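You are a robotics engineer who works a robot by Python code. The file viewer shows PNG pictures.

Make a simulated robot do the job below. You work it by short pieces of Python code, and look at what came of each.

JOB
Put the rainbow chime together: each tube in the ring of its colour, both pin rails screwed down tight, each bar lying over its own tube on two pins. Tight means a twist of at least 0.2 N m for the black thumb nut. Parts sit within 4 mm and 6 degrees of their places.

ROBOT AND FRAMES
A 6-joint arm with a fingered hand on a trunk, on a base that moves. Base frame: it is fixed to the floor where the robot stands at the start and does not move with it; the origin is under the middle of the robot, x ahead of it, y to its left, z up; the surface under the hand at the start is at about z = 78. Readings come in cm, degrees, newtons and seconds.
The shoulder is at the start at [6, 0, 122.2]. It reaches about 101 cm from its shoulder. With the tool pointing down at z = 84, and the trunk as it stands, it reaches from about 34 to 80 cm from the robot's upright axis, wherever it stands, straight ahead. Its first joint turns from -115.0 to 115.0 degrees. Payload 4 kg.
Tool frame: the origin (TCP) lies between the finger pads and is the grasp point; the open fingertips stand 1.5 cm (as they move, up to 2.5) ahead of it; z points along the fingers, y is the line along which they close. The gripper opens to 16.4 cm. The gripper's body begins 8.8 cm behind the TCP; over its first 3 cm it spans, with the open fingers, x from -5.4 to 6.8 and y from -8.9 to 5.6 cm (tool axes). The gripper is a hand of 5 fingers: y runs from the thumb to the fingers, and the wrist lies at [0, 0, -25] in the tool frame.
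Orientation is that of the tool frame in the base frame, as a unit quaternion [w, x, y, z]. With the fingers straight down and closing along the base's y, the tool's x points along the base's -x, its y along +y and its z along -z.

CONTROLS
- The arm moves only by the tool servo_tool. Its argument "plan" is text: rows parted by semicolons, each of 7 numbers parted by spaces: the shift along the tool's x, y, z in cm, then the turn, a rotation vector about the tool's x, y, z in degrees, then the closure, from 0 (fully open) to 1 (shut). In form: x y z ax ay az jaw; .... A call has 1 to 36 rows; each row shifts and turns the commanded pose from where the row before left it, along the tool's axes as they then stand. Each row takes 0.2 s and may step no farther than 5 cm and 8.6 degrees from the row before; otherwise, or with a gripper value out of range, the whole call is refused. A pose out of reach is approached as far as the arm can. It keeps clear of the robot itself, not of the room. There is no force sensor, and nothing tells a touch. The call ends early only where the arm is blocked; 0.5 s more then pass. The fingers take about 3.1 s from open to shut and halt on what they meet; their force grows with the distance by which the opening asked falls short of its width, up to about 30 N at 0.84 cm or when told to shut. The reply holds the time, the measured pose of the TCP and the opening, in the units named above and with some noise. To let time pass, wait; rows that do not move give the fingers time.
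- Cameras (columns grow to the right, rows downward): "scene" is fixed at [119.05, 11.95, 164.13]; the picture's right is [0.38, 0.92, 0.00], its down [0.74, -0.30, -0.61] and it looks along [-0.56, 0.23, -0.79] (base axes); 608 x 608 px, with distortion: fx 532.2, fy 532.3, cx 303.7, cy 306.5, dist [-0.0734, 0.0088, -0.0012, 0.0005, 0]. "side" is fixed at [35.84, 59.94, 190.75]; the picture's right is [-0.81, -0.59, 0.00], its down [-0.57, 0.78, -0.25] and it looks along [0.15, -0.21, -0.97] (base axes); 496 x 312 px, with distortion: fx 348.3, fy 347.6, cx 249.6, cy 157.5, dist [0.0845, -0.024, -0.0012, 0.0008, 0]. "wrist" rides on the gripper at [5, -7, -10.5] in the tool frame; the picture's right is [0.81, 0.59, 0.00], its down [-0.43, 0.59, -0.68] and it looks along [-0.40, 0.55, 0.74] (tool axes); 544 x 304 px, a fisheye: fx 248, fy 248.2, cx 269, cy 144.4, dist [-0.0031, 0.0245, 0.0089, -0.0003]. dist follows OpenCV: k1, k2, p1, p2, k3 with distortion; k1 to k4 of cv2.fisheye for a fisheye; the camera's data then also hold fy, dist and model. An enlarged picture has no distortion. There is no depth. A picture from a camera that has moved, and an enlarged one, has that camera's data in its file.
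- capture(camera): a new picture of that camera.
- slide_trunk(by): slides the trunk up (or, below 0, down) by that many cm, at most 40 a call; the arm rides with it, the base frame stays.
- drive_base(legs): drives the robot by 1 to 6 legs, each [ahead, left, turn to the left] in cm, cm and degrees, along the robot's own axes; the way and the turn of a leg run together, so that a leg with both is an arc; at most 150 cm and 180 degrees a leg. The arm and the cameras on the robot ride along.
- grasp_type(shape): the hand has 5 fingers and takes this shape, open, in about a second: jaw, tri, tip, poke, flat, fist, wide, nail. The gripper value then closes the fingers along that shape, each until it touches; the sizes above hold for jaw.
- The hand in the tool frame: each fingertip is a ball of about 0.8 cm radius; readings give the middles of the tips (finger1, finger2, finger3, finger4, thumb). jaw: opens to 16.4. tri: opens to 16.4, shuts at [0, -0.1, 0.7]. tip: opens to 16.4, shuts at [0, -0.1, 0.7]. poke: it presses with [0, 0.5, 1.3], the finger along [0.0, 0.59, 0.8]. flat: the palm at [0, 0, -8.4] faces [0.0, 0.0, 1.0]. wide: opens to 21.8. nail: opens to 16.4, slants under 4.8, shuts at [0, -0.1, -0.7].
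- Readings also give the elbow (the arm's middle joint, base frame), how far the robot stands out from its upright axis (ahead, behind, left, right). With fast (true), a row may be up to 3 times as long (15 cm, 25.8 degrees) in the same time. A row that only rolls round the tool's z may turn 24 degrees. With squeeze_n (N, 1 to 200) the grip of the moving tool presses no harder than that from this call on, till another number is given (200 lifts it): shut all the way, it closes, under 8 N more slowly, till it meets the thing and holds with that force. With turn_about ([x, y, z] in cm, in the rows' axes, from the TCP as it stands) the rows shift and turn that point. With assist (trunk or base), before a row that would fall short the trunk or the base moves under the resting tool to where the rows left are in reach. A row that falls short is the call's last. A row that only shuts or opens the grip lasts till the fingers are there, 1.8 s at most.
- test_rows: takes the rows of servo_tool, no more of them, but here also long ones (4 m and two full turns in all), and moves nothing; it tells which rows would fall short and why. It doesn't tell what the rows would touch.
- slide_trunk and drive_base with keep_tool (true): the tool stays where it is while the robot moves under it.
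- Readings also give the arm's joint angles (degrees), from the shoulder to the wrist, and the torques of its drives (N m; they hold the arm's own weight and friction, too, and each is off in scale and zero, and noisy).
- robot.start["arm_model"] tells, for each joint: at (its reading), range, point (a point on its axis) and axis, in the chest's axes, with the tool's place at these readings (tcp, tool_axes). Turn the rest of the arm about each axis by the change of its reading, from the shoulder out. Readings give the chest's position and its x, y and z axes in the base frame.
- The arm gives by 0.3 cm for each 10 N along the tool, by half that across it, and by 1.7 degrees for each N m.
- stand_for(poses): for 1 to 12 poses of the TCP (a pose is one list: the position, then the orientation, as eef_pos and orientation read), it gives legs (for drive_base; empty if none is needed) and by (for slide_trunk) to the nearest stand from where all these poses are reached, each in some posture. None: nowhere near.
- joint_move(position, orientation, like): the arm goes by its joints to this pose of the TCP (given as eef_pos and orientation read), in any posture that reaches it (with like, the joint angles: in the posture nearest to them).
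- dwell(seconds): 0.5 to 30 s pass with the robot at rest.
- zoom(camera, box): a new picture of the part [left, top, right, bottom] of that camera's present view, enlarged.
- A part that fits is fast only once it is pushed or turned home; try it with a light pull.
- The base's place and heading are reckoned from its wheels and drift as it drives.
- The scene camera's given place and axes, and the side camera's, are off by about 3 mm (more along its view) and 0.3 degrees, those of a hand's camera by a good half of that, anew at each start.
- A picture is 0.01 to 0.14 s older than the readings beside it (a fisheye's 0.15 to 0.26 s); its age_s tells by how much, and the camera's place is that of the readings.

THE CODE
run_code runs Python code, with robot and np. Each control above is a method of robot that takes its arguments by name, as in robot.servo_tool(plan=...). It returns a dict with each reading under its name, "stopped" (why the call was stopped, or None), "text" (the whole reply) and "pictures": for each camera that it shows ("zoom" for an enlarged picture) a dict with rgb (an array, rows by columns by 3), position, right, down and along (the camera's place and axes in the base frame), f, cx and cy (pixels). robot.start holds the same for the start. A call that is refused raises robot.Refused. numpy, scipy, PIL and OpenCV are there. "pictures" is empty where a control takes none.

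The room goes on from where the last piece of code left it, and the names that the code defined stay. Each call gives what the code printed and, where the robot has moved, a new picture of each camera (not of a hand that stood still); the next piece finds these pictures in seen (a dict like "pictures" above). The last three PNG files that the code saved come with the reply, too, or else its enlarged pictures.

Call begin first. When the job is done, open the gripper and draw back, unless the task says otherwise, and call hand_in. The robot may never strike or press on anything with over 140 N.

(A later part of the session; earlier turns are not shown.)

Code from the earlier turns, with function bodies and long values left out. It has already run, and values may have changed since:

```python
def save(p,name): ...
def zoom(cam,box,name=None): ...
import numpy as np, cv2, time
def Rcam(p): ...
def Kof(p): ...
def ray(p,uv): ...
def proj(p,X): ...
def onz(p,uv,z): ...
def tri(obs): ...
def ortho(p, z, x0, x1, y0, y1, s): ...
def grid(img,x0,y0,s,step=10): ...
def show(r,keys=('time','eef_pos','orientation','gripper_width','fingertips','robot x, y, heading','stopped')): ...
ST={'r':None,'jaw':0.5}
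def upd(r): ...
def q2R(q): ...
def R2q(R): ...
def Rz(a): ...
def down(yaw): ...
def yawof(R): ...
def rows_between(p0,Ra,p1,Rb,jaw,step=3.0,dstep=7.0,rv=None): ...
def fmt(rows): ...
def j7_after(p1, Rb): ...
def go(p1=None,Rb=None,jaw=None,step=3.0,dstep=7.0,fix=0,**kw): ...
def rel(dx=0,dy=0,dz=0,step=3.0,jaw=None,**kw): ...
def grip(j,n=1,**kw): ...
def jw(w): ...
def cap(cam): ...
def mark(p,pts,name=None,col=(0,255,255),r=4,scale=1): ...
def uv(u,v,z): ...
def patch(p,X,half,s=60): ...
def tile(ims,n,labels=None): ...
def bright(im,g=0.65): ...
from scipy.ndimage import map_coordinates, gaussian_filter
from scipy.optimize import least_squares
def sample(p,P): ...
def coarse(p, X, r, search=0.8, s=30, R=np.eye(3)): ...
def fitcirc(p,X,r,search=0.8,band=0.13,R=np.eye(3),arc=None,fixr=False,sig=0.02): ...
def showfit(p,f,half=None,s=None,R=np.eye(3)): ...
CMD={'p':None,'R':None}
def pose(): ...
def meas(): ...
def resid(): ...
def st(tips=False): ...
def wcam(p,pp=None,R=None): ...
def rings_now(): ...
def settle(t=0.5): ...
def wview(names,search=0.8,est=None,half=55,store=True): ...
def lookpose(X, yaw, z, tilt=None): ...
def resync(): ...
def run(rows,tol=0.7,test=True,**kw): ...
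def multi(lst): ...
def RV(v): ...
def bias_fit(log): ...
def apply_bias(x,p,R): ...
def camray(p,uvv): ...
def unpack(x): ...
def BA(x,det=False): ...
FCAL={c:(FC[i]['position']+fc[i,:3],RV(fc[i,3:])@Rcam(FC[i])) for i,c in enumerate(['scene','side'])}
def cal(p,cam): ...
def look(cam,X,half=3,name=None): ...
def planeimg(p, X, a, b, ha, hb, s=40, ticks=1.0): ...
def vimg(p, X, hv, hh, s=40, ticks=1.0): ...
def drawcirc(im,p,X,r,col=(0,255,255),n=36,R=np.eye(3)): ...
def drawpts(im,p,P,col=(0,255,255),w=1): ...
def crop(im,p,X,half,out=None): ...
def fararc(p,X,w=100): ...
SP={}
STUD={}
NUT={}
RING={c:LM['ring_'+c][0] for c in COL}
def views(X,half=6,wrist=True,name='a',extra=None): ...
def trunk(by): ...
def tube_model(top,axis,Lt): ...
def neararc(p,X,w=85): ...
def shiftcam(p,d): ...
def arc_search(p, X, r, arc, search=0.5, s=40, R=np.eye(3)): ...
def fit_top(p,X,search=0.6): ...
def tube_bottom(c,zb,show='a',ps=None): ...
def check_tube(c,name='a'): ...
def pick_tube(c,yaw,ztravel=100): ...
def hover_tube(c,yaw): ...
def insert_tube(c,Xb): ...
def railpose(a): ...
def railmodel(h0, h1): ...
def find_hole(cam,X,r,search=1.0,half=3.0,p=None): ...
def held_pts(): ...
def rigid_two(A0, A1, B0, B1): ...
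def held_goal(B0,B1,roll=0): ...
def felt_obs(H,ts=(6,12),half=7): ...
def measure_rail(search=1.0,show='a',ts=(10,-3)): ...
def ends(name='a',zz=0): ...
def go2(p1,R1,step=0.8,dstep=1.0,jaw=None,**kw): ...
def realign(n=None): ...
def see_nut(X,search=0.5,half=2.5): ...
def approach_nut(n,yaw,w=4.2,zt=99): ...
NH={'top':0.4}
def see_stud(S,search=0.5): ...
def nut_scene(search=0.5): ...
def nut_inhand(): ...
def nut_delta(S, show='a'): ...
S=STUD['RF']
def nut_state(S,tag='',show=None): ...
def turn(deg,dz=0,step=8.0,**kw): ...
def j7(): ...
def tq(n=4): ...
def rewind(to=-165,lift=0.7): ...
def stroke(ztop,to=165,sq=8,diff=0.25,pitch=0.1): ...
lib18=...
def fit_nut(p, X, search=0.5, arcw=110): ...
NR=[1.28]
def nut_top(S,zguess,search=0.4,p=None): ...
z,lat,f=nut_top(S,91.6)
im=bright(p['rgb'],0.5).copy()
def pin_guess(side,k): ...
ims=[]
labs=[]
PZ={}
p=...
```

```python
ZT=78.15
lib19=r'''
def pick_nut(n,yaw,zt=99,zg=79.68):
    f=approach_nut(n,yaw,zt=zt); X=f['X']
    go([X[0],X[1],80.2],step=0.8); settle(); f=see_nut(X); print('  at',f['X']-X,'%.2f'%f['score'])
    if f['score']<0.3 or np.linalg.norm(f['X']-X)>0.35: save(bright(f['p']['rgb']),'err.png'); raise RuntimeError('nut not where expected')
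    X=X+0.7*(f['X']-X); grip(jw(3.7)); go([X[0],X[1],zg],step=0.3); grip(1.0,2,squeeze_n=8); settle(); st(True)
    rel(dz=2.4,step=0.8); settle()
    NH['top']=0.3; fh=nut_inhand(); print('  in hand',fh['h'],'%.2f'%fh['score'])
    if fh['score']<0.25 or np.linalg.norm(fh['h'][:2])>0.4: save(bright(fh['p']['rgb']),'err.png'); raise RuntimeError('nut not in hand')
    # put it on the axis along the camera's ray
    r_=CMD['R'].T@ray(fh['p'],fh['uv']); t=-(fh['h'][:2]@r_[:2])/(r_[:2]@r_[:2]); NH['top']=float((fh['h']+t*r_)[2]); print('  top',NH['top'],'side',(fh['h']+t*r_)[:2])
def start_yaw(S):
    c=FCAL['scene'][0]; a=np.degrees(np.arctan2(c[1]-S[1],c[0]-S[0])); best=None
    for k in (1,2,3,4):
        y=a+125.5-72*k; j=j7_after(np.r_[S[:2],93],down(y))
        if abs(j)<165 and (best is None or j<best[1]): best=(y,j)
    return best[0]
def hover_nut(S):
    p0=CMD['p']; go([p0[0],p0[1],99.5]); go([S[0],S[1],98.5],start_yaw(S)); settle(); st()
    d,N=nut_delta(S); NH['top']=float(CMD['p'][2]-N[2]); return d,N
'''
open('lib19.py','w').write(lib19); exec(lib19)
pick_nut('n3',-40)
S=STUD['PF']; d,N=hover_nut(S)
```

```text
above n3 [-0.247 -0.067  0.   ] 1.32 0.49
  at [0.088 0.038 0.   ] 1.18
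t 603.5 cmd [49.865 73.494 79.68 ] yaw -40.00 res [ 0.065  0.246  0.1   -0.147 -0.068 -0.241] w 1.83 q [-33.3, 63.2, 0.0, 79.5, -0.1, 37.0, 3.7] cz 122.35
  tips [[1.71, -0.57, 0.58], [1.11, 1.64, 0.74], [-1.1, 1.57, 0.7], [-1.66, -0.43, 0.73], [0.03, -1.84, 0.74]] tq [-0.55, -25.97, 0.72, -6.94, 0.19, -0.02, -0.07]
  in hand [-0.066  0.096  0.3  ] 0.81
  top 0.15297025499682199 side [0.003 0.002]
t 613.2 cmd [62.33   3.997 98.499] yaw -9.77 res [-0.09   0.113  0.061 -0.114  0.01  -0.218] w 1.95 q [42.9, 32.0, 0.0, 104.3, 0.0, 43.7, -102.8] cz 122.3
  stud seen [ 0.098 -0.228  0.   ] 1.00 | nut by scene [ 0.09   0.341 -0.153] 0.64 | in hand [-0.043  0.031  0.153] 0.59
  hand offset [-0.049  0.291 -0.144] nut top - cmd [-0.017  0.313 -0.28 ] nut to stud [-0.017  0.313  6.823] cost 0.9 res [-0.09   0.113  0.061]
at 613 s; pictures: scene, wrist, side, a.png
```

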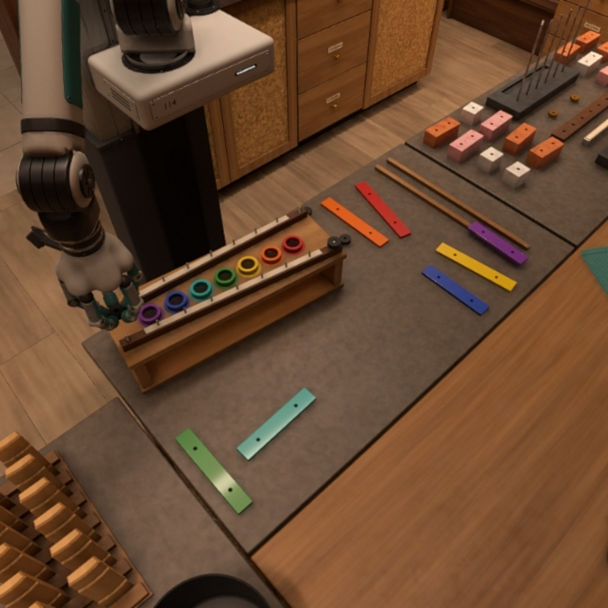

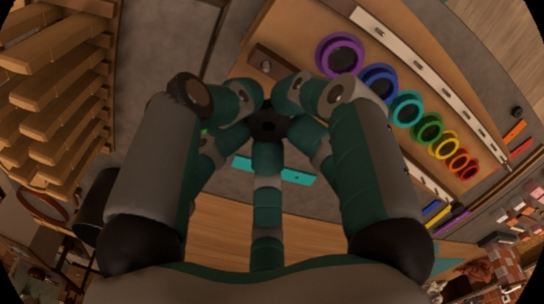

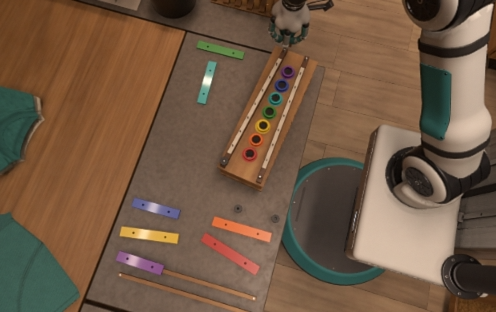

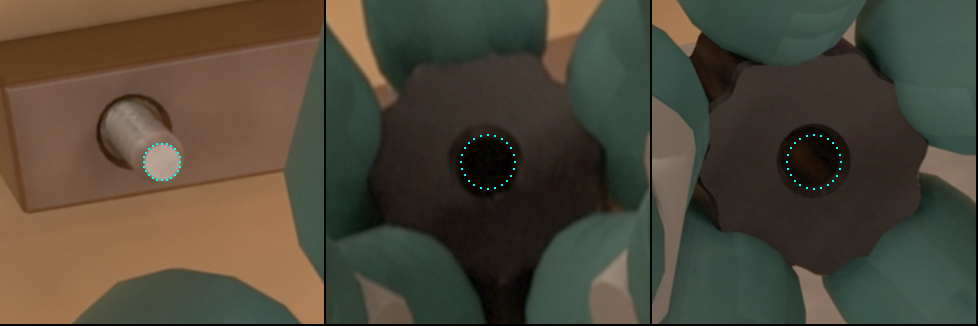

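```python
lib20=r'''
def nut_top_hole(S,zguess):
    f=find_hole('scene',np.r_[S[:2],zguess-0.06],0.3,0.6,half=2.5)
    o=f['p']['position']; r_=ray(f['p'],f['uv']); t=((S-o)[:2]@r_[:2])/(r_[:2]@r_[:2]); P=o+t*r_
    return P[2]+0.06,np.linalg.norm((P-S)[:2]),f
def set_nut(S,N):
    d=S[:2]-N[:2]; p=CMD['p']; ims=[]
    go([p[0]+d[0],p[1]+d[1],S[2]+1.39+0.3+NH['top']],step=1); settle()
    for k in range(3):
        fn=nut_scene(0.5); e=fn['X'][:2]-S[:2]; print('  off',e,'%.2f'%fn['score'])
        if fn['score']<0.3: raise RuntimeError('nut not seen')
        if np.linalg.norm(e)<0.08: break
        rel(-0.75*e[0],-0.75*e[1],0); settle()
    ims.append(showfit(fn['p'],fn,2.2,70))
    rel(-0.4*e[0],-0.4*e[1],-0.15); rel(dz=-0.55,step=0.14); settle()
    z,lat,f=nut_top_hole(S,CMD['p'][2]-NH['top']); print('  on: top %.2f expected %.2f lat %.2f'%(z,CMD['p'][2]-NH['top'],lat),ST['r']['joint torques']); ims.append(showfit(f['p'],f,2.2,70))
    if z-(CMD['p'][2]-NH['top'])>0.22 or lat>0.12: save(tile(ims,3),'a.png'); raise RuntimeError('did not slide on')
    go2([CMD['p'][0],CMD['p'][1],S[2]+0.48+NH['top']-0.1],CMD['R'],step=0.14); t=tq(2)
    z,lat,f=nut_top_hole(S,S[2]+0.48); print('  down: top %.2f (stud+%.2f) lat %.2f'%(z,z-S[2],lat),t); ims.append(showfit(f['p'],f,2.2,70))
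    save(tile(ims,3),'a.png'); return z
'''
open('lib20.py','w').write(lib20); exec(lib20)
z=set_nut(S,N); st(True)
```

```text
off [0.01  0.043] 0.70
  on: top 92.35 expected 92.39 lat 0.02 [-0.36, -21.13, 0.83, -6.88, 0.13, -0.03, -0.05]
  down: top 92.10 (stud+0.71) lat 0.00 [ -0.01  -19.405   0.555  -5.03    0.06    0.505  -0.05 ]
t 619.4 cmd [62.343  3.667 92.055] yaw -9.77 res [-0.133  0.253  0.095 -0.124 -0.104 -0.218] w 1.94 q [43.2, 39.2, 0.0, 103.8, 0.0, 36.8, -103.1] cz 122.3
  tips [[1.57, -0.49, 0.67], [1.1, 1.51, 0.61], [-1.25, 1.63, 0.74], [-1.7, -0.55, 0.65], [-0.09, -1.79, 0.66]] tq [-0.1, -19.27, 0.66, -4.97, 0.03, 0.54, -0.05]
at 619 s; pictures: scene, wrist, side, a.png
```

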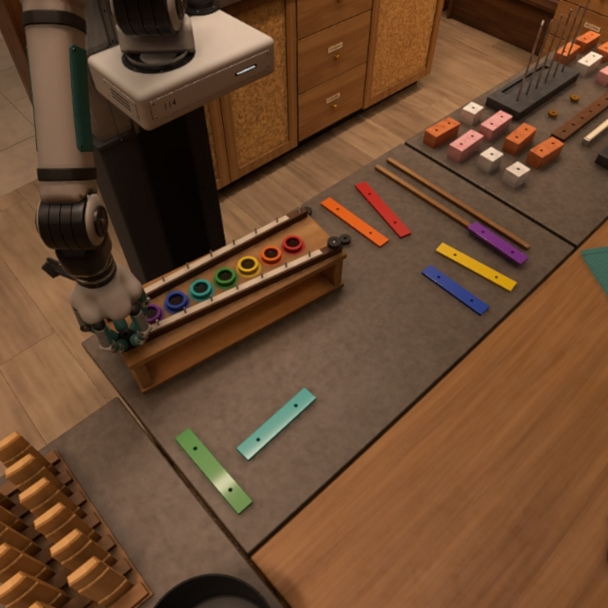

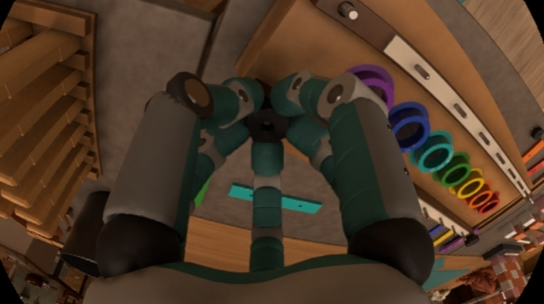

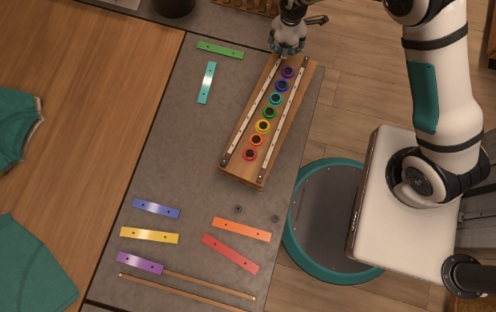

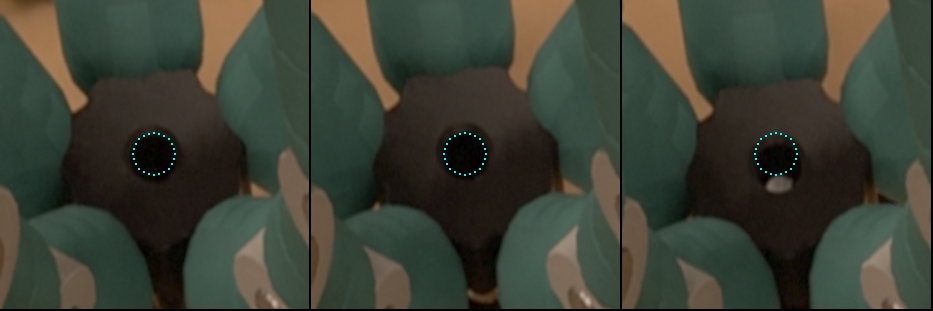

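```python
lib21=r'''
T0=-0.06
def drive(total,S,limit=0.36,to=165):
    # turn on from here to the end of the joint's range, or till tight
    log=[]
    while to-j7()>5:
        tl=log[-1] if log else 0
        a=min(to-j7(),42 if tl<0.12 else 14)
        turn(a,step=14 if tl<0.12 else 7); total+=a
        t=ST['r']['joint torques'][6]-T0
        if t>0.1: t=tq(2)[6]-T0
        log.append(t)
        if t>limit: print('   torques',np.round(log,2)); return total,True
        if len(log)%3==0 and t<0.1: rel(dz=-0.04)
    print('   torques',np.round(log,2),'other',ST['r']['joint torques'][:6]); return total,False
def screw(S,total=0,first=True,nmax=6):
    for k in range(nmax):
        if not(first and k==0):
            rewind(); settle()
            ztop=S[2]+max(0.12,0.48-0.115*total/360)
            go2([CMD['p'][0],CMD['p'][1],ztop+0.27+NH.get('dz',0)],CMD['R'],step=0.5); grip(1.0,2,squeeze_n=8)
        total,ok=drive(total,S); print('  stroke',k,'total',round(total),'z %.2f'%CMD['p'][2])
        if ok: return total
    return total
'''
open('lib21.py','w').write(lib21); exec(lib21)
az=np.radians(-23); rel(0.04*np.cos(az),0.04*np.sin(az),0.03)
NH['dz']=0.05
tot=screw(S); st(True)
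ps=views(S,4)
```

```text
torques [-0.04 -0.09 -0.01  0.07  0.08 -0.02 -0.07] other [-0.43, -19.13, 0.46, -4.32, 0.08, 0.62]
  stroke 0 total 269 z 92.01
   torques [ 0.07  0.07 -0.01 -0.03  0.03 -0.07  0.02  0.02] other [-0.56, -20.82, 0.48, -6.83, 0.17, -0.05]
  stroke 1 total 600 z 92.03
   torques [ 0.05  0.    0.06 -0.04  0.09  0.02  0.03 -0.06] other [1.47, -22.73, 0.84, -8.6, -0.08, -0.11]
  stroke 2 total 930 z 91.92
   torques [-0.03 -0.03  0.05  0.05  0.08  0.3   0.31  0.27  0.26  0.29 -0.11  0.05] other [-0.41, -21.13, 0.37, -6.88, 0.42, -0.34]
  stroke 3 total 1261 z 91.82
   torques [0.28 0.36 0.42]
  stroke 4 total 1331 z 91.84
t 704.5 cmd [62.38   3.652 91.835] yaw -18.07 res [-0.21   0.118 -0.135  0.018  0.113  0.577] w 1.98 q [43.3, 39.7, 0.0, 103.7, -0.4, 36.5, -95.4] cz 122.33
  tips [[1.5, -0.57, 0.53], [1.54, 0.83, 0.51], [-0.77, 1.9, 0.6], [-1.77, -0.47, 0.78], [-0.03, -1.6, 0.64]] tq [-1.64, -22.02, 0.31, -8.47, 1.01, -0.92, 0.36]
at 704 s; pictures: scene, wrist, side, a.png
```

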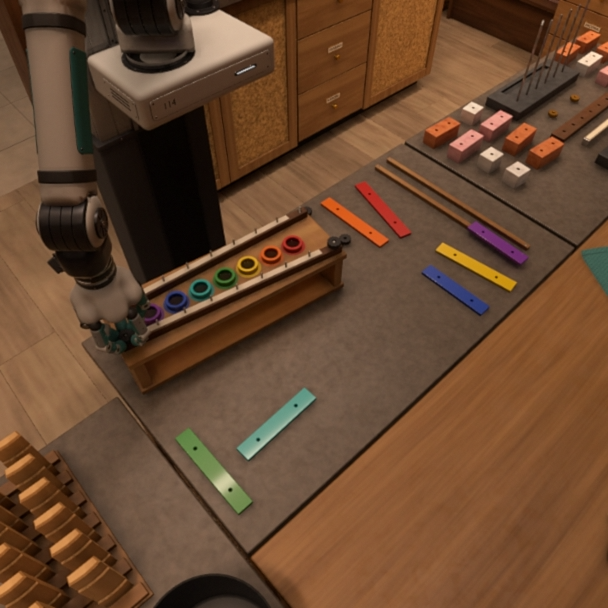

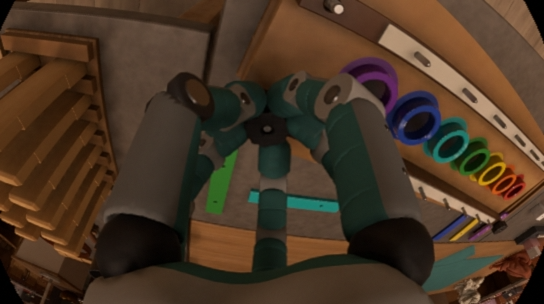

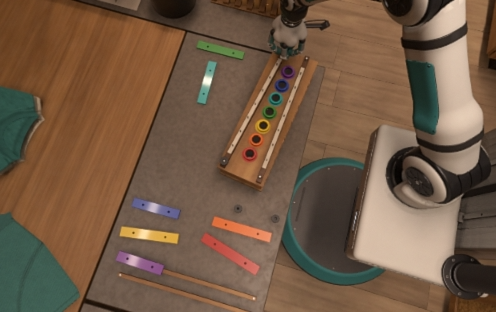

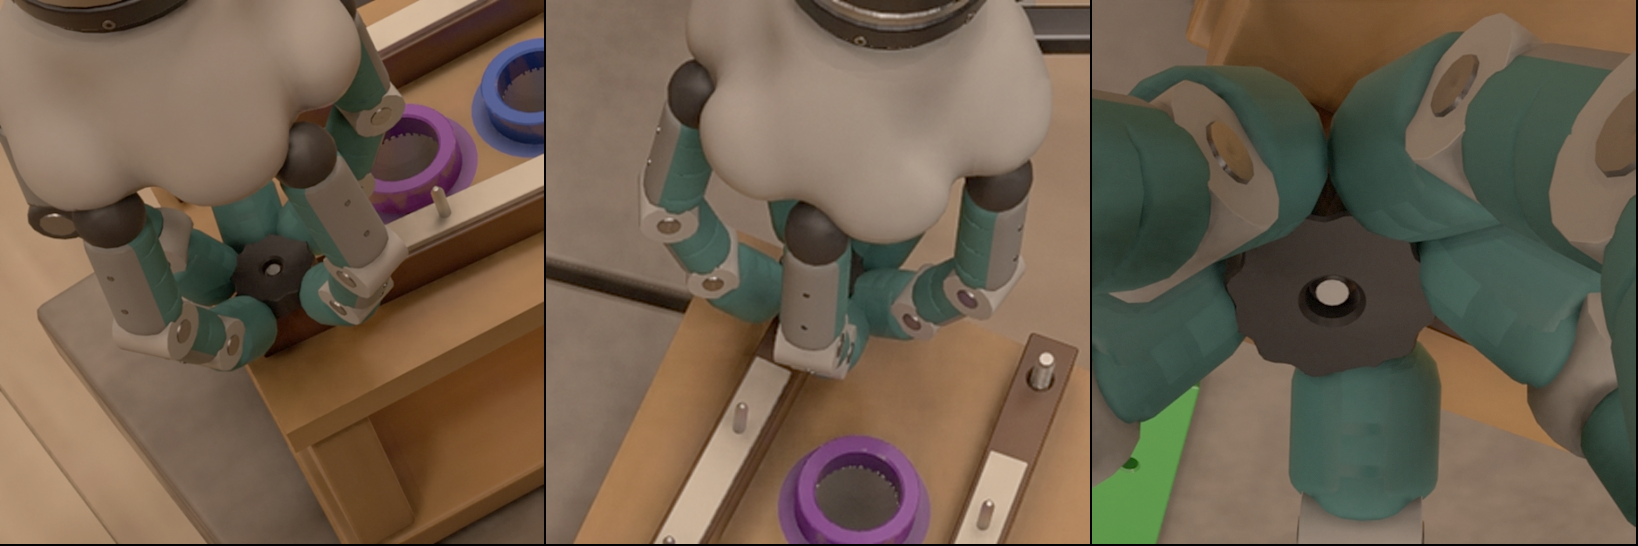

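```python
lib22=r'''
def nut_phase(S):
    X=np.r_[S[:2],S[2]+0.12]; p=look('wrist',X,2.5); f=fit_nut(p,X,0.4,arcw=100); return f
def check_tight(S,limit=0.42,sq=20,ztcp=0.5,yaw=None,ims=None):
    # starts with open fingers above the nut
    settle(); f0=nut_phase(S); zup=CMD['p'][2]; ya=yawof(CMD['R'])
    go2([CMD['p'][0],CMD['p'][1],S[2]+ztcp+NH.get('dz',0)],CMD['R'],step=0.5); grip(1.0,2,squeeze_n=sq); settle(); log=[tq(2)[6]-T0]; a=0
    while a<60:
        s_=5 if log[-1]<0.25 else 3
        turn(s_); a+=s_; log.append(tq(2)[6]-T0)
        if log[-1]>limit: break
    print('  turned',a,'torques',np.round(log,2)); st(True)
    if ims is not None: ims.append(bright(zoom('wrist',[222,75,314,167])['rgb'],0.5)[72:472,72:472])
    grip(jw(3.7)); go2([CMD['p'][0],CMD['p'][1],zup],CMD['R']); turn(-a); settle(); f1=nut_phase(S)
    dph=(f1['phase']-f0['phase']+15)%30-15
    print('  knurl angle before %.1f after %.1f change %.1f'%(f0['phase'],f1['phase'],dph),'inl %.2f %.2f amp %.3f %.3f'%(f0['inl'],f1['inl'],f0['amp'],f1['amp']),f1['X'][:2]-S[:2])
    if ims is not None: ims+= [showfit(f['p'],f,2,100) for f in (f0,f1)]
    return log
'''
open('lib22.py','w').write(lib22); exec(lib22)
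grip(jw(3.7)); rel(dz=1.0); ims=[]
check_tight(S,ims=ims); save(tile(ims,3),'a.png')
```

```text
turned 61 torques [0.02 0.14 0.32 0.38 0.3  0.1  0.18 0.14 0.17 0.11 0.38 0.33 0.34 0.38 0.24 0.26]
t 736.8 cmd [62.38   3.652 91.945] yaw -79.07 res [-0.12  -0.172  0.115 -0.203 -0.426  0.353] w 2.04 q [43.5, 39.4, 0.0, 103.8, 0.0, 36.2, -34.6] cz 122.23
  tips [[1.57, -0.9, 0.56], [0.04, 1.5, 0.13], [-0.74, 0.87, 0.38], [-1.15, -0.39, 0.5], [0.03, -1.54, 0.49]] tq [-2.81, -21.85, 0.7, -6.72, 1.21, 0.3, 0.22]
  knurl angle before -3.5 after -9.1 change -5.6 inl 0.84 0.89 amp 0.055 0.053 [-0.093 -0.299]
at 743 s; pictures: scene, wrist, side, a.png
```

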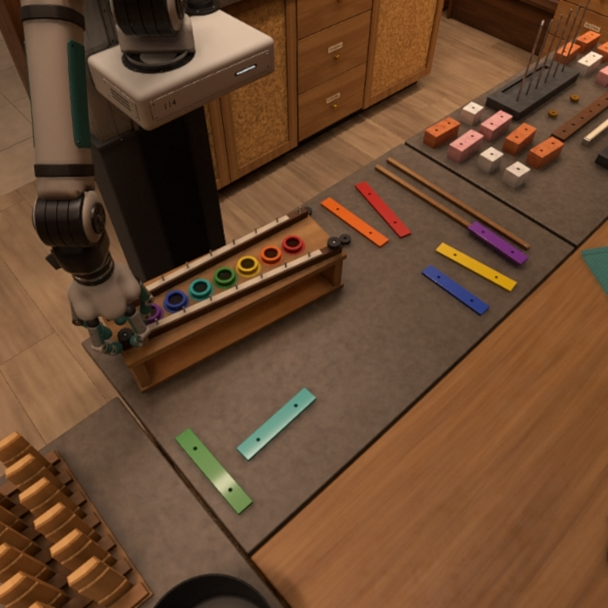

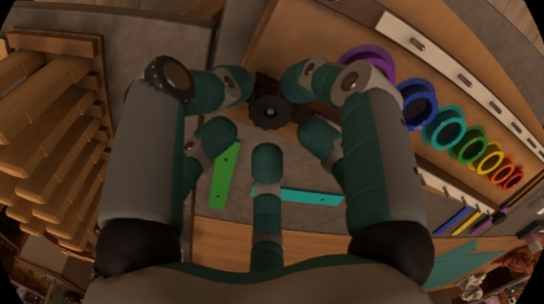

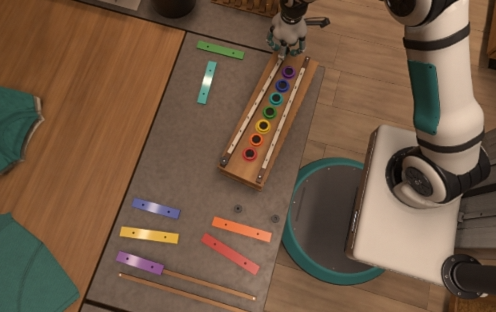

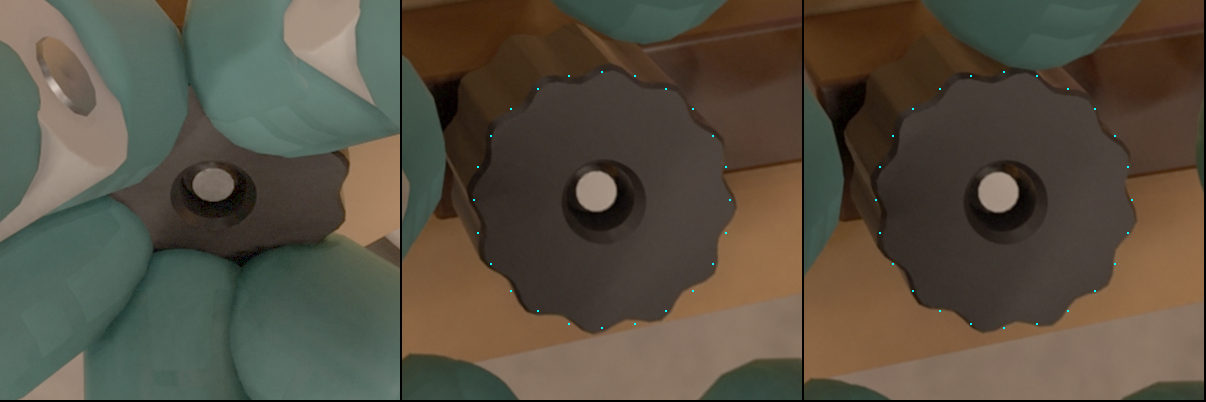

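```python
rel(dz=8); go([56,30,103],-96); settle()
def frame_check():
    for c in ('RN','PN'):
        p=look('scene',STUD[c],3); f=fitcirc(p,STUD[c],0.205,0.3,band=0.07); print(c,f['X']-STUD[c],'%.2f'%f['inl'])
    for c in ('RF','PF'):
        z,lat,f=nut_top(STUD[c],STUD[c][2]+0.12); print(c,'nut top over stud top %.2f lat %.2f inl %.2f'%(z-STUD[c][2],lat,f['inl']))
go([45.4,54,103],-96); frame_check()
pick_nut('n2',-96)
S=STUD['RN']; d,N=hover_nut(S)
```

```text
RN [0.071 0.047 0.   ] 1.00
PN [-0.326 -0.058  0.   ] 1.00
RF nut top over stud top 0.03 lat 0.01 inl 0.72
PF nut top over stud top 0.52 lat 0.06 inl 0.85
above n2 [-0.087 -0.003  0.   ] 1.17 0.46
  at [-0.083 -0.09   0.   ] 1.14
t 758.8 cmd [45.224 52.315 79.68 ] yaw -96.00 res [ 0.026  0.325 -0.05  -0.085 -0.077  0.   ] w 2.02 q [-21.2, 47.8, 0.0, 118.5, -0.1, 13.7, 47.3] cz 122.27
  tips [[1.85, -0.57, 0.7], [1.17, 1.56, 0.6], [-1.16, 1.57, 0.68], [-1.72, -0.52, 0.73], [-0.03, -1.94, 0.74]] tq [-0.05, -19.6, 0.64, -3.71, 0.19, -0.06, -0.07]
  in hand [-0.076  0.045  0.3  ] 0.60
  top 0.19733176980904063 side [-0.027 -0.02 ]
t 766.9 cmd [44.578 42.031 98.5  ] yaw 31.84 res [-0.098  0.299  0.06  -0.11  -0.031 -0.043] w 1.99 q [-9.5, 12.0, 0.0, 136.4, -0.1, 31.6, -92.1] cz 122.29
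  stud seen [ 0.122 -0.255  0.   ] 1.00 | nut by scene [-0.14   0.272 -0.197] 0.95 | in hand [ 0.06  -0.013  0.197] 0.52
  hand offset [-0.123  0.238  0.067] nut top - cmd [-0.157  0.27  -0.216] nut to stud [-0.157  0.27   6.821] cost 0.7 res [-0.098  0.299  0.06 ]
at 767 s; pictures: scene, wrist, side, a.png
```

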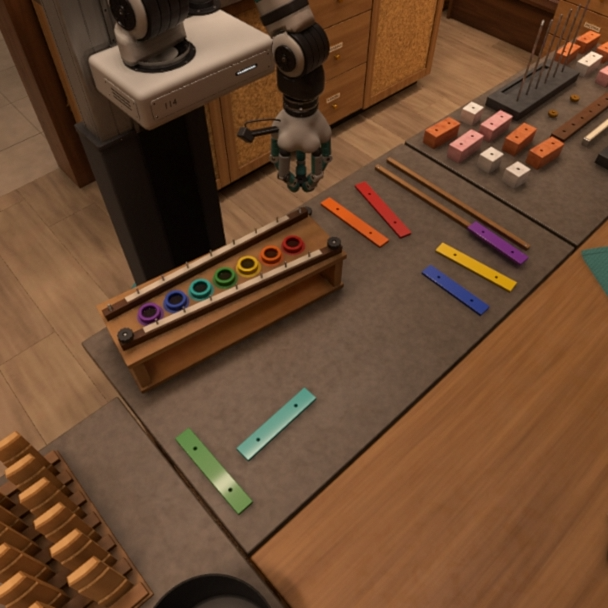

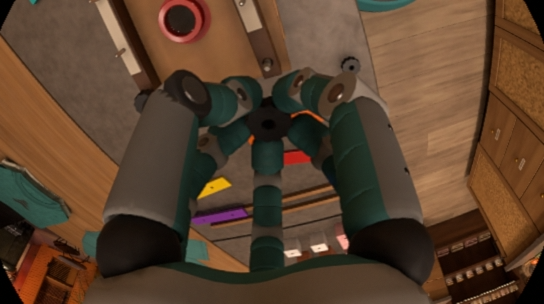

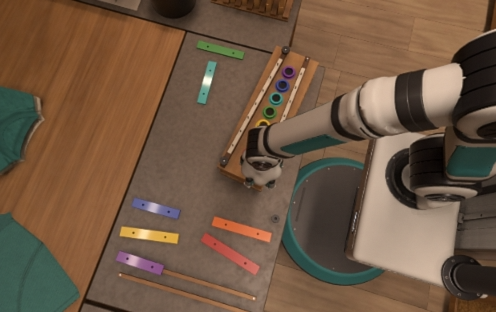

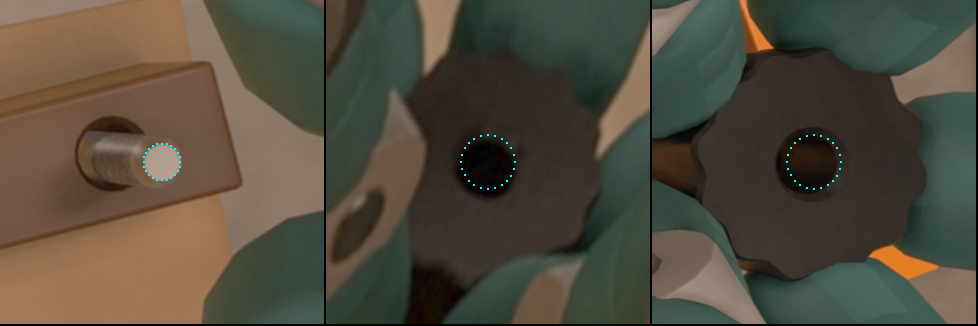

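```python
STUD_REF={k:v.copy() for k,v in STUD.items()}; RING_REF={k:v.copy() for k,v in RING.items()}
lib23=r'''
FR={'R':np.eye(3),'t':np.zeros(3)}
def fr(X): return FR['R']@np.array(X)+FR['t']
def bright_dot(p,X,r,search=0.6):
    s=50; h=search+r+0.3; g=np.arange(-h,h+1e-6,1/s); A,B=np.meshgrid(g,g,indexing='ij')
    im,ok=sample(p,np.array(X)+np.stack([A,B,0*A],-1)); v=im.min(2)
    k=np.arange(-int((r+0.15)*s),int((r+0.15)*s)+1)/s; a,b=np.meshgrid(k,k,indexing='ij'); rr=np.hypot(a,b)
    inner=(rr<r*0.9).astype(np.float32); inner/=inner.sum(); mi=cv2.filter2D(v,-1,inner); sc=None
    for q in range(6):
        an=(np.degrees(np.arctan2(b,a))-60*q)%360<60; o=((rr>r+0.02)&(rr<r+0.09)&an).astype(np.float32); o/=o.sum()
        d=mi-cv2.filter2D(v,-1,o); sc=d if sc is None else np.minimum(sc,d)
    sc[np.hypot(A,B)>search]=-99; i,j=np.unravel_index(sc.argmax(),sc.shape)
    return np.array(X)+[g[i],g[j],0],float(sc.max())
def update_frame(which=('RN','RF','PN','PF'),show=None):
    A=[];B=[];ims=[];labs=[]
    for c in which:
        p=look('scene',STUD[c],2.5); X,sc=bright_dot(p,STUD[c],0.2); f=fitcirc(p,X,0.205,0,band=0.06,fixr=True)
        ok=f is not None and sc>6 and f['inl']>0.6
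        if f: ims.append(showfit(p,f,1.5,70)); labs.append('%s %.0f %.2f %s'%(c,sc,f['inl'],ok))
        if ok: A.append(STUD_REF[c][:2]); B.append(f['X'][:2]); print('  ',c,f['X'][:2]-STUD[c][:2])
    if show: save(tile(ims,4,labs),show+'.png')
    if len(A)<2: print('frame not seen'); return
    A=np.array(A);B=np.array(B); a=A-A.mean(0); b=B-B.mean(0); th=np.degrees(np.arctan2((a[:,0]*b[:,1]-a[:,1]*b[:,0]).sum(),(a*b).sum()))
    FR['R']=Rz(th); FR['t']=np.r_[B.mean(0)-Rz(th)[:2,:2]@A.mean(0),0]
    for k in STUD: STUD[k]=fr(STUD_REF[k])
    for k in RING: RING[k]=fr(RING_REF[k])
    print('frame turned %.2f, middle moved'%th,RING['green']-RING_REF['green'],'misfit',np.abs(a@Rz(th)[:2,:2].T-b).max())
'''
open('lib23.py','w').write(lib23); exec(lib23)
update_frame(show='b')
S=STUD['RN']; d,N=nut_delta(S); NH['top']=float(CMD['p'][2]-N[2])
```

```text
RF [ 0.069 -0.046]
   PN [-0.327 -0.058]
   PF [-0.321 -0.115]
frame turned -0.54, middle moved [-0.133 -0.042  0.   ] misfit 0.011167273970620784
  stud seen [ 0.076 -0.306  0.   ] 1.00 | nut by scene [-0.148  0.297 -0.216] 0.94 | in hand [0.042 0.002 0.216] 0.50
  hand offset [-0.077  0.268  0.076] nut top - cmd [-0.107  0.278 -0.18 ] nut to stud [-0.153  0.227  6.858] cost 0.6 res [-0.098  0.299  0.06 ]
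at 767 s; pictures: b.png, a.png
```

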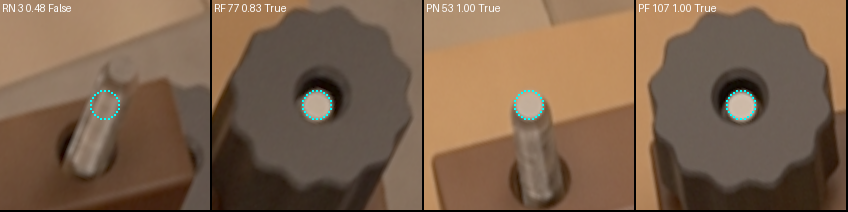

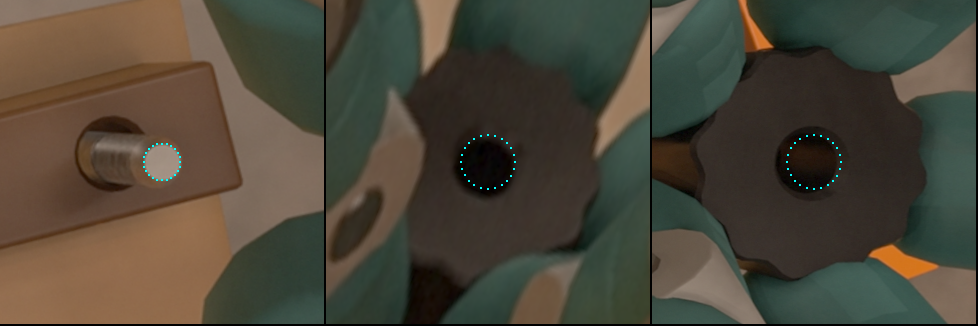

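```python
lib24=r'''
def drive(total,S,limit=0.33,to=165):
    log=[]; k=0
    while to-j7()>4:
        tl=max(log[-2:]) if log else (0.2 if total>1000 else 0)
        a=min(to-j7(),5 if tl>0.11 else (42 if total<900 else 14))
        turn(a,step=14 if a>5 else 5); total+=a; k+=a
        t=ST['r']['joint torques'][6]-T0
        if t>0.1: t=tq(3)[6]-T0
        log.append(t)
        if t>limit: print('   torques',np.round(log,2)); return total,True
        if len(log)>3 and max(log)>0.25 and t<0.6*max(log): print('   slipped; torques',np.round(log,2)); return total,False
        if k>=120 and max(log[-2:])<0.11 and total<1050: rel(dz=-0.04); k=0
    print('   torques',np.round(log,2),'other',ST['r']['joint torques'][:6]); return total,False
def screw(S,total=0,first=True,nmax=6):
    for k in range(nmax):
        if not(first and k==0):
            rewind(); settle()
            ztop=S[2]+max(0.12,0.48-0.115*total/360)
            go2([CMD['p'][0],CMD['p'][1],ztop+0.27+NH.get('dz',0)],CMD['R'],step=0.5); grip(1.0,2,squeeze_n=8 if total<880 else 11)
        total,ok=drive(total,S); print('  stroke',k,'total',round(total),'z %.2f'%CMD['p'][2])
        if ok: return total
    return total
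'''
open('lib24.py','w').write(lib24); exec(lib24)
z=set_nut(S,N); st(True)
```

```text
off [-0.046 -0.113] 0.97
  off [-0.048 -0.035] 1.01
  on: top 92.49 expected 92.45 lat 0.08 [-0.36, -14.66, 0.55, -4.83, 0.19, 0.01, -0.04]
  down: top 91.92 (stud+0.46) lat 0.01 [  0.655 -14.405   0.825  -4.345  -0.115   0.36   -0.065]
t 774.7 cmd [44.785 41.903 92.023] yaw 31.84 res [ 0.015  0.277 -0.093 -0.    -0.    -0.153] w 1.93 q [-9.0, 22.9, 0.0, 135.7, 0.1, 21.4, -92.7] cz 122.29
  tips [[1.44, -0.45, 0.49], [0.87, 1.43, 0.41], [-0.88, 1.35, 0.66], [-1.27, -0.38, 0.52], [-0.02, -1.53, 0.46]] tq [0.61, -14.45, 0.8, -4.21, -0.07, 0.38, -0.08]
at 775 s; pictures: scene, wrist, side, a.png
```

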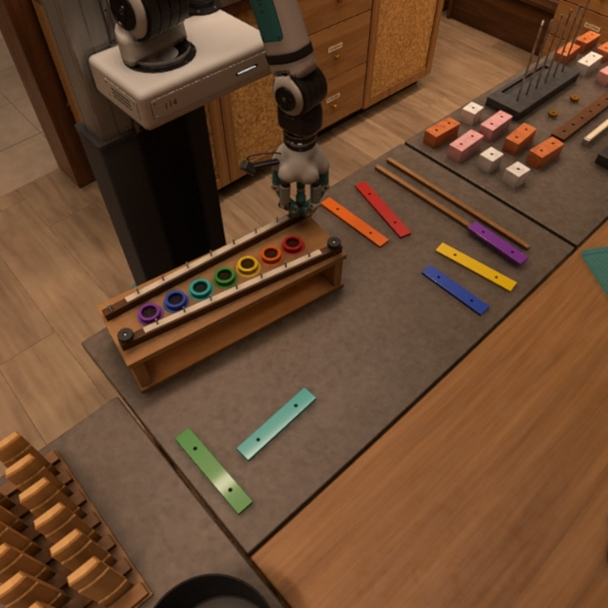

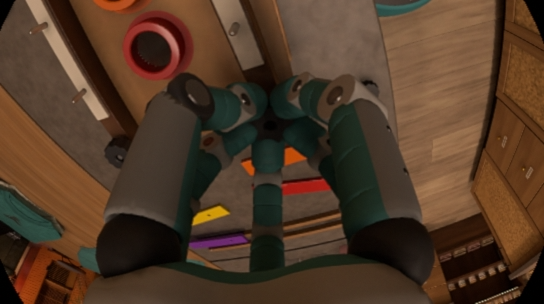

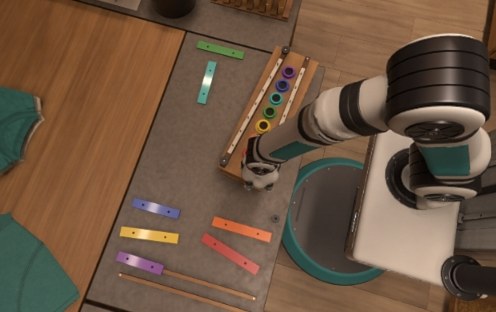

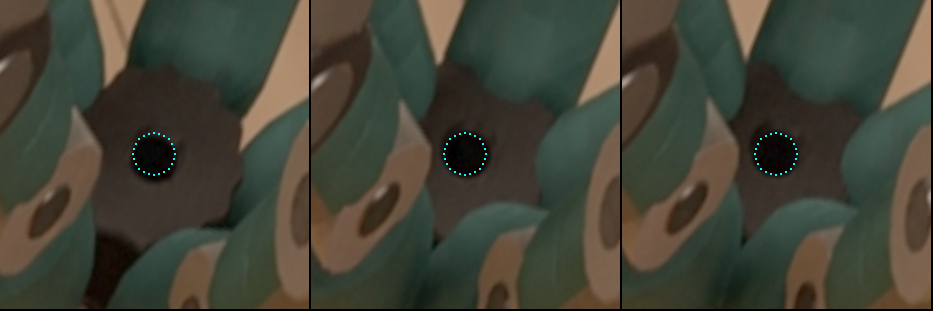

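```python
im0=bright(zoom('wrist',[222,75,314,167])['rgb'],0.5)
grip(jw(3.7)); settle(); st(True)
im1=bright(zoom('wrist',[222,75,314,167])['rgb'],0.5)
z,lat,f=nut_top(S,91.9); print(z,lat,f['inl'])
fw=fit_nut(look('wrist',np.r_[S[:2],z],2.5),np.r_[S[:2],z],0.4,100); print(fw['X']-CMD['p'],fw['inl'])
save(tile([im0,im1,showfit(f['p'],f,2.7,100)],3),'a.png')
```

```text
t 776.5 cmd [44.785 41.903 92.023] yaw 31.84 res [ 0.065  0.237 -0.013 -0.252  0.047 -0.153] w 3.72 q [-9.0, 22.8, 0.0, 135.7, -0.1, 21.5, -92.6] cz 122.29
  tips [[2.55, -0.81, 0.71], [1.55, 2.18, 0.73], [-1.64, 2.12, 0.58], [-2.56, -0.74, 0.61], [-0.04, -2.62, 0.59]] tq [-0.24, -14.6, 0.61, -4.58, 0.15, -0.01, -0.13]
91.85263454748713 0.007813410173662765 0.5875
[-0.112  0.02  -0.17 ] 0.825
at 777 s; pictures: scene, wrist, side, a.png
```

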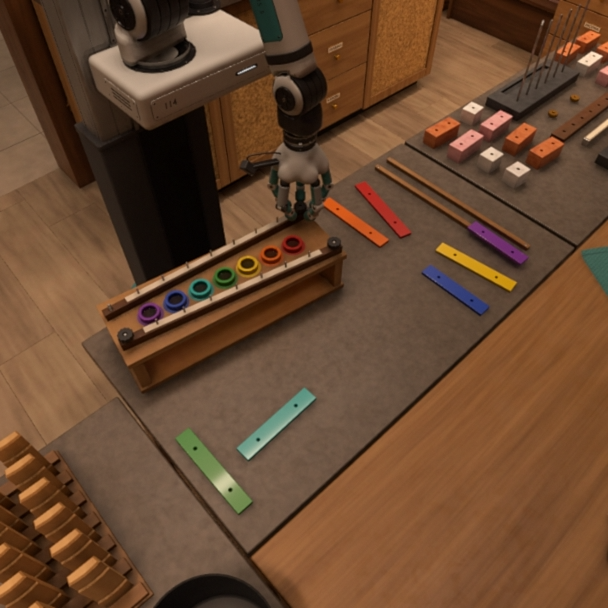

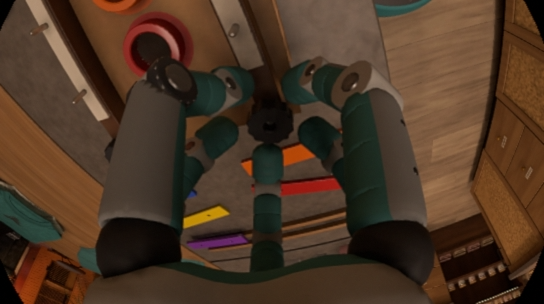

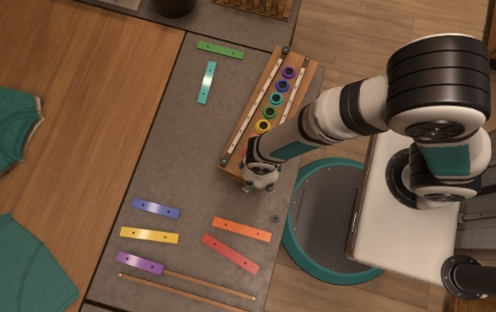

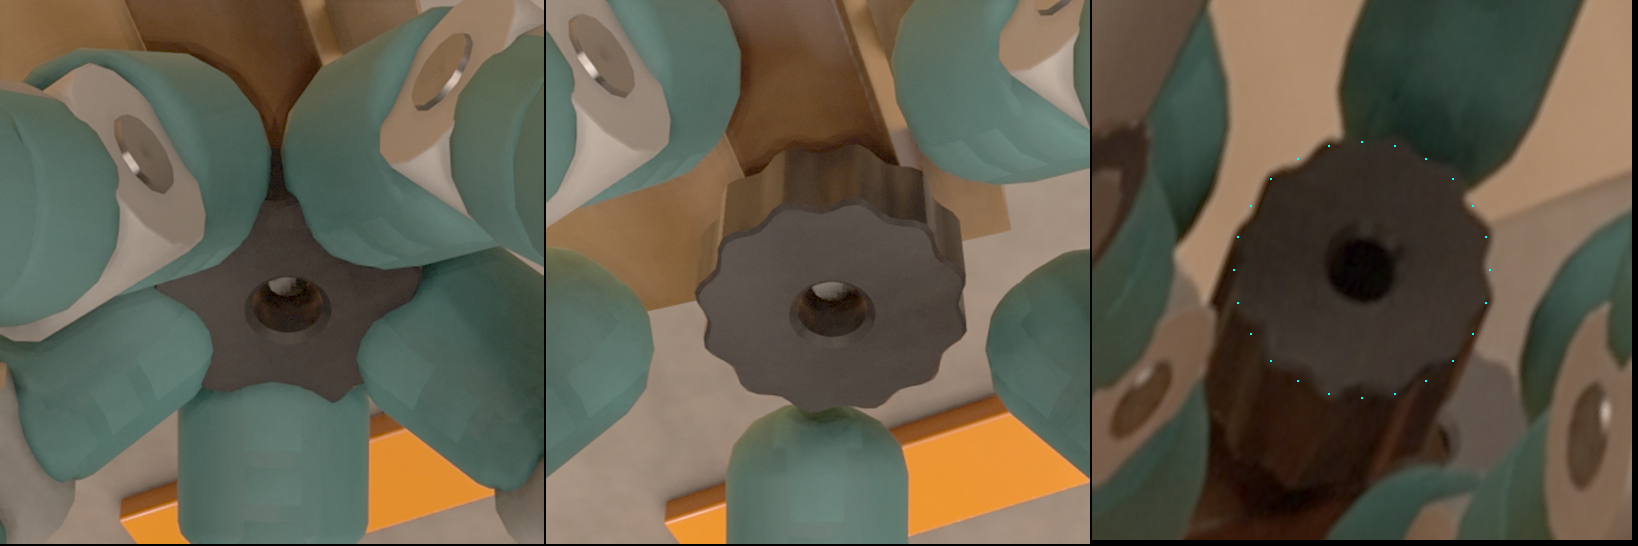

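```python
rel(-0.07,0.02,0); NH['dz']=-0.08
tot=screw(S,first=False); st(True)
im0=bright(zoom('wrist',[222,75,314,167])['rgb'],0.5)
grip(jw(3.7)); rel(dz=1.0); settle()
im1=bright(zoom('wrist',[222,75,314,167])['rgb'],0.5); save(tile([im0,im1],2),'a.png')
```

```text
torques [-0.05  0.05 -0.03 -0.1   0.01 -0.06 -0.03  0.01] other [0.35, -15.8, 0.67, -5.82, 0.28, -0.07]
  stroke 0 total 331 z 92.05
   torques [ 0.05  0.01  0.01 -0.07  0.05 -0.01 -0.02  0.07] other [0.87, -15.01, 0.4, -4.77, -0.07, 0.19]
  stroke 1 total 662 z 91.95
   torques [ 0.03  0.07  0.06 -0.01  0.   -0.04  0.06  0.08  0.02 -0.11  0.02  0.05] other [-1.43, -14.11, 0.68, -3.81, 0.34, 0.48]
  stroke 2 total 992 z 91.84
   torques [ 0.03  0.04  0.    0.05  0.06 -0.07  0.01  0.04  0.03  0.04  0.15  0.17  0.19  0.23  0.26  0.25  0.25  0.27  0.26  0.3   0.31  0.29  0.31  0.39]
  stroke 3 total 1211 z 91.82
t 873.7 cmd [44.715 41.923 91.816] yaw -115.16 res [-0.015  0.127 -0.006 -0.194 -0.123  0.569] w 2.03 q [-9.1, 23.1, 0.0, 135.8, -0.3, 21.0, 54.1] cz 122.16
  tips [[1.72, -0.6, 0.62], [1.12, 1.39, 0.74], [-0.95, 1.41, 0.65], [-1.79, -0.53, 0.56], [0.04, -1.82, 0.55]] tq [1.07, -15.44, 0.6, -5.97, 0.35, -0.52, 0.26]
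at 876 s; pictures: scene, wrist, side, a.png
```

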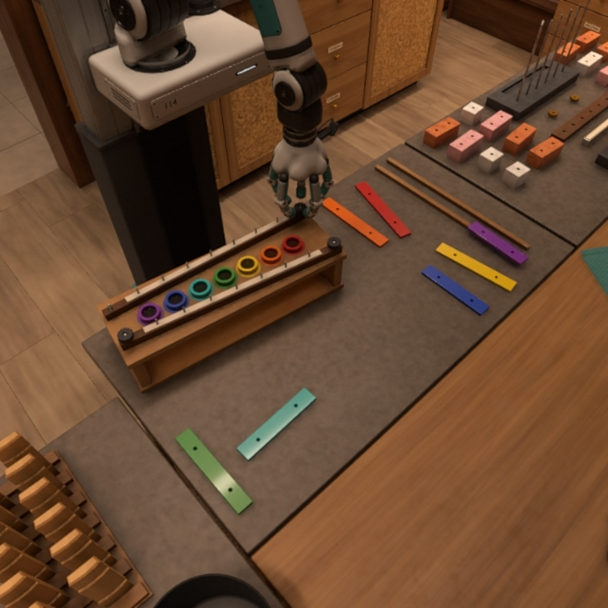

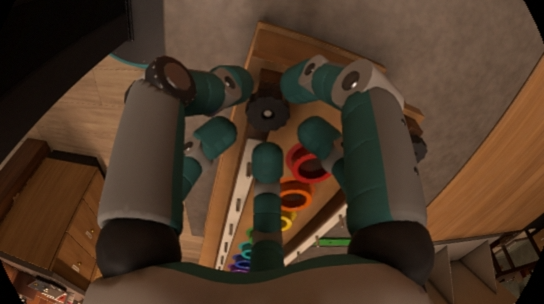

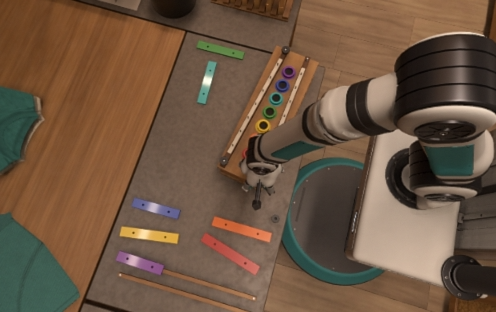

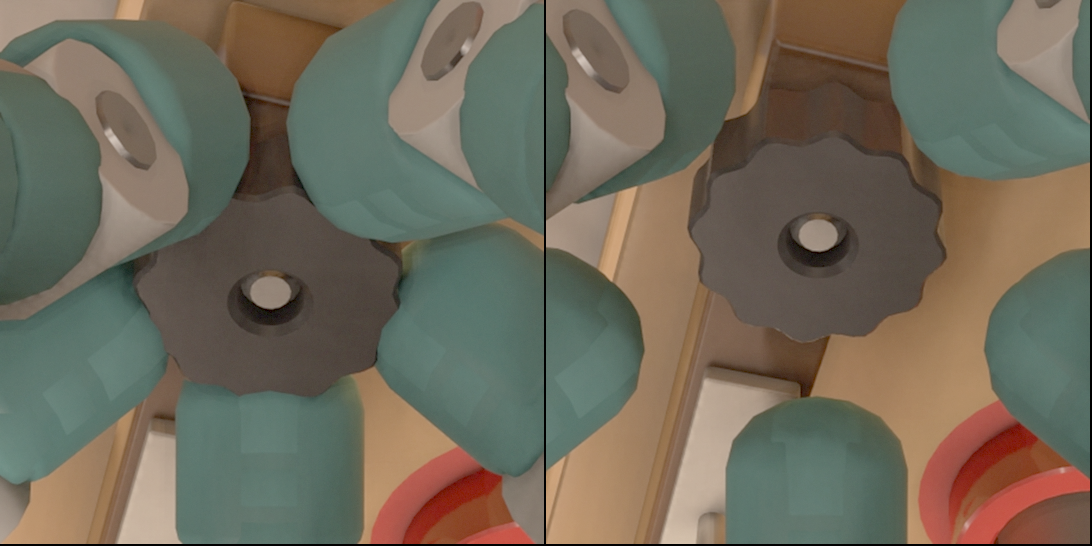

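```python
rel(dz=7); go([40,50,100],-96); settle(); update_frame(show='b')
f=find_hole('side',NUT['n1'],0.35,0.6); print(f['X']-NUT['n1'],f['score'])
pick_nut('n1',-96)
S=STUD['PN']; go([36,49,99.5]); go([48,36,100]); d,N=hover_nut(S)
```

```text
RN [0.02  0.002]
   RF [0.023 0.016]
   PN [-0.001 -0.015]
   PF [-0.007 -0.005]
frame turned -0.58, middle moved [-0.124 -0.042  0.   ] misfit 0.01741302789358201
[ 0.216 -0.115  0.   ] 0.19391632080078125
above n1 [-0.157 -0.146  0.   ] 1.13 0.46
  at [-0.035  0.092  0.   ] 0.93
t 888.5 cmd [33.739 47.82  79.68 ] yaw -96.00 res [-0.019  0.18  -0.02  -0.    -0.     0.162] w 2.13 q [-29.0, 43.6, 0.0, 136.9, 0.9, -0.5, 54.1] cz 122.32
  tips [[1.68, -0.51, 0.59], [1.07, 1.41, 0.63], [-1.12, 1.47, 0.58], [-1.86, -0.62, 0.62], [-0.06, -1.65, 0.58]] tq [-0.47, -16.62, 0.68, -1.2, 0.19, -0.01, -0.04]
  in hand [-0.154  0.195  0.3  ] 0.75
  top -0.007835769550521177 side [-0.006 -0.004]
t 898.4 cmd [54.724  2.416 98.5  ] yaw -9.40 res [-0.134  0.124 -0.17  -0.105  0.124  0.001] w 2.14 q [48.3, 25.0, 0.0, 116.6, -0.3, 38.4, -108.6] cz 122.32
  stud seen [ 0.288 -0.098  0.   ] 1.00 | nut by scene [0.337 0.308 0.008] 0.59 | in hand [ 0.078  0.031 -0.008] 0.42
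  hand offset [-0.122  0.198 -0.41 ] nut top - cmd [-0.146  0.251 -0.47 ] nut to stud [-0.146  0.251  6.638] cost 2.7 res [-0.134  0.124 -0.17 ]
at 898 s; pictures: scene, wrist, side, b.png, a.png
```

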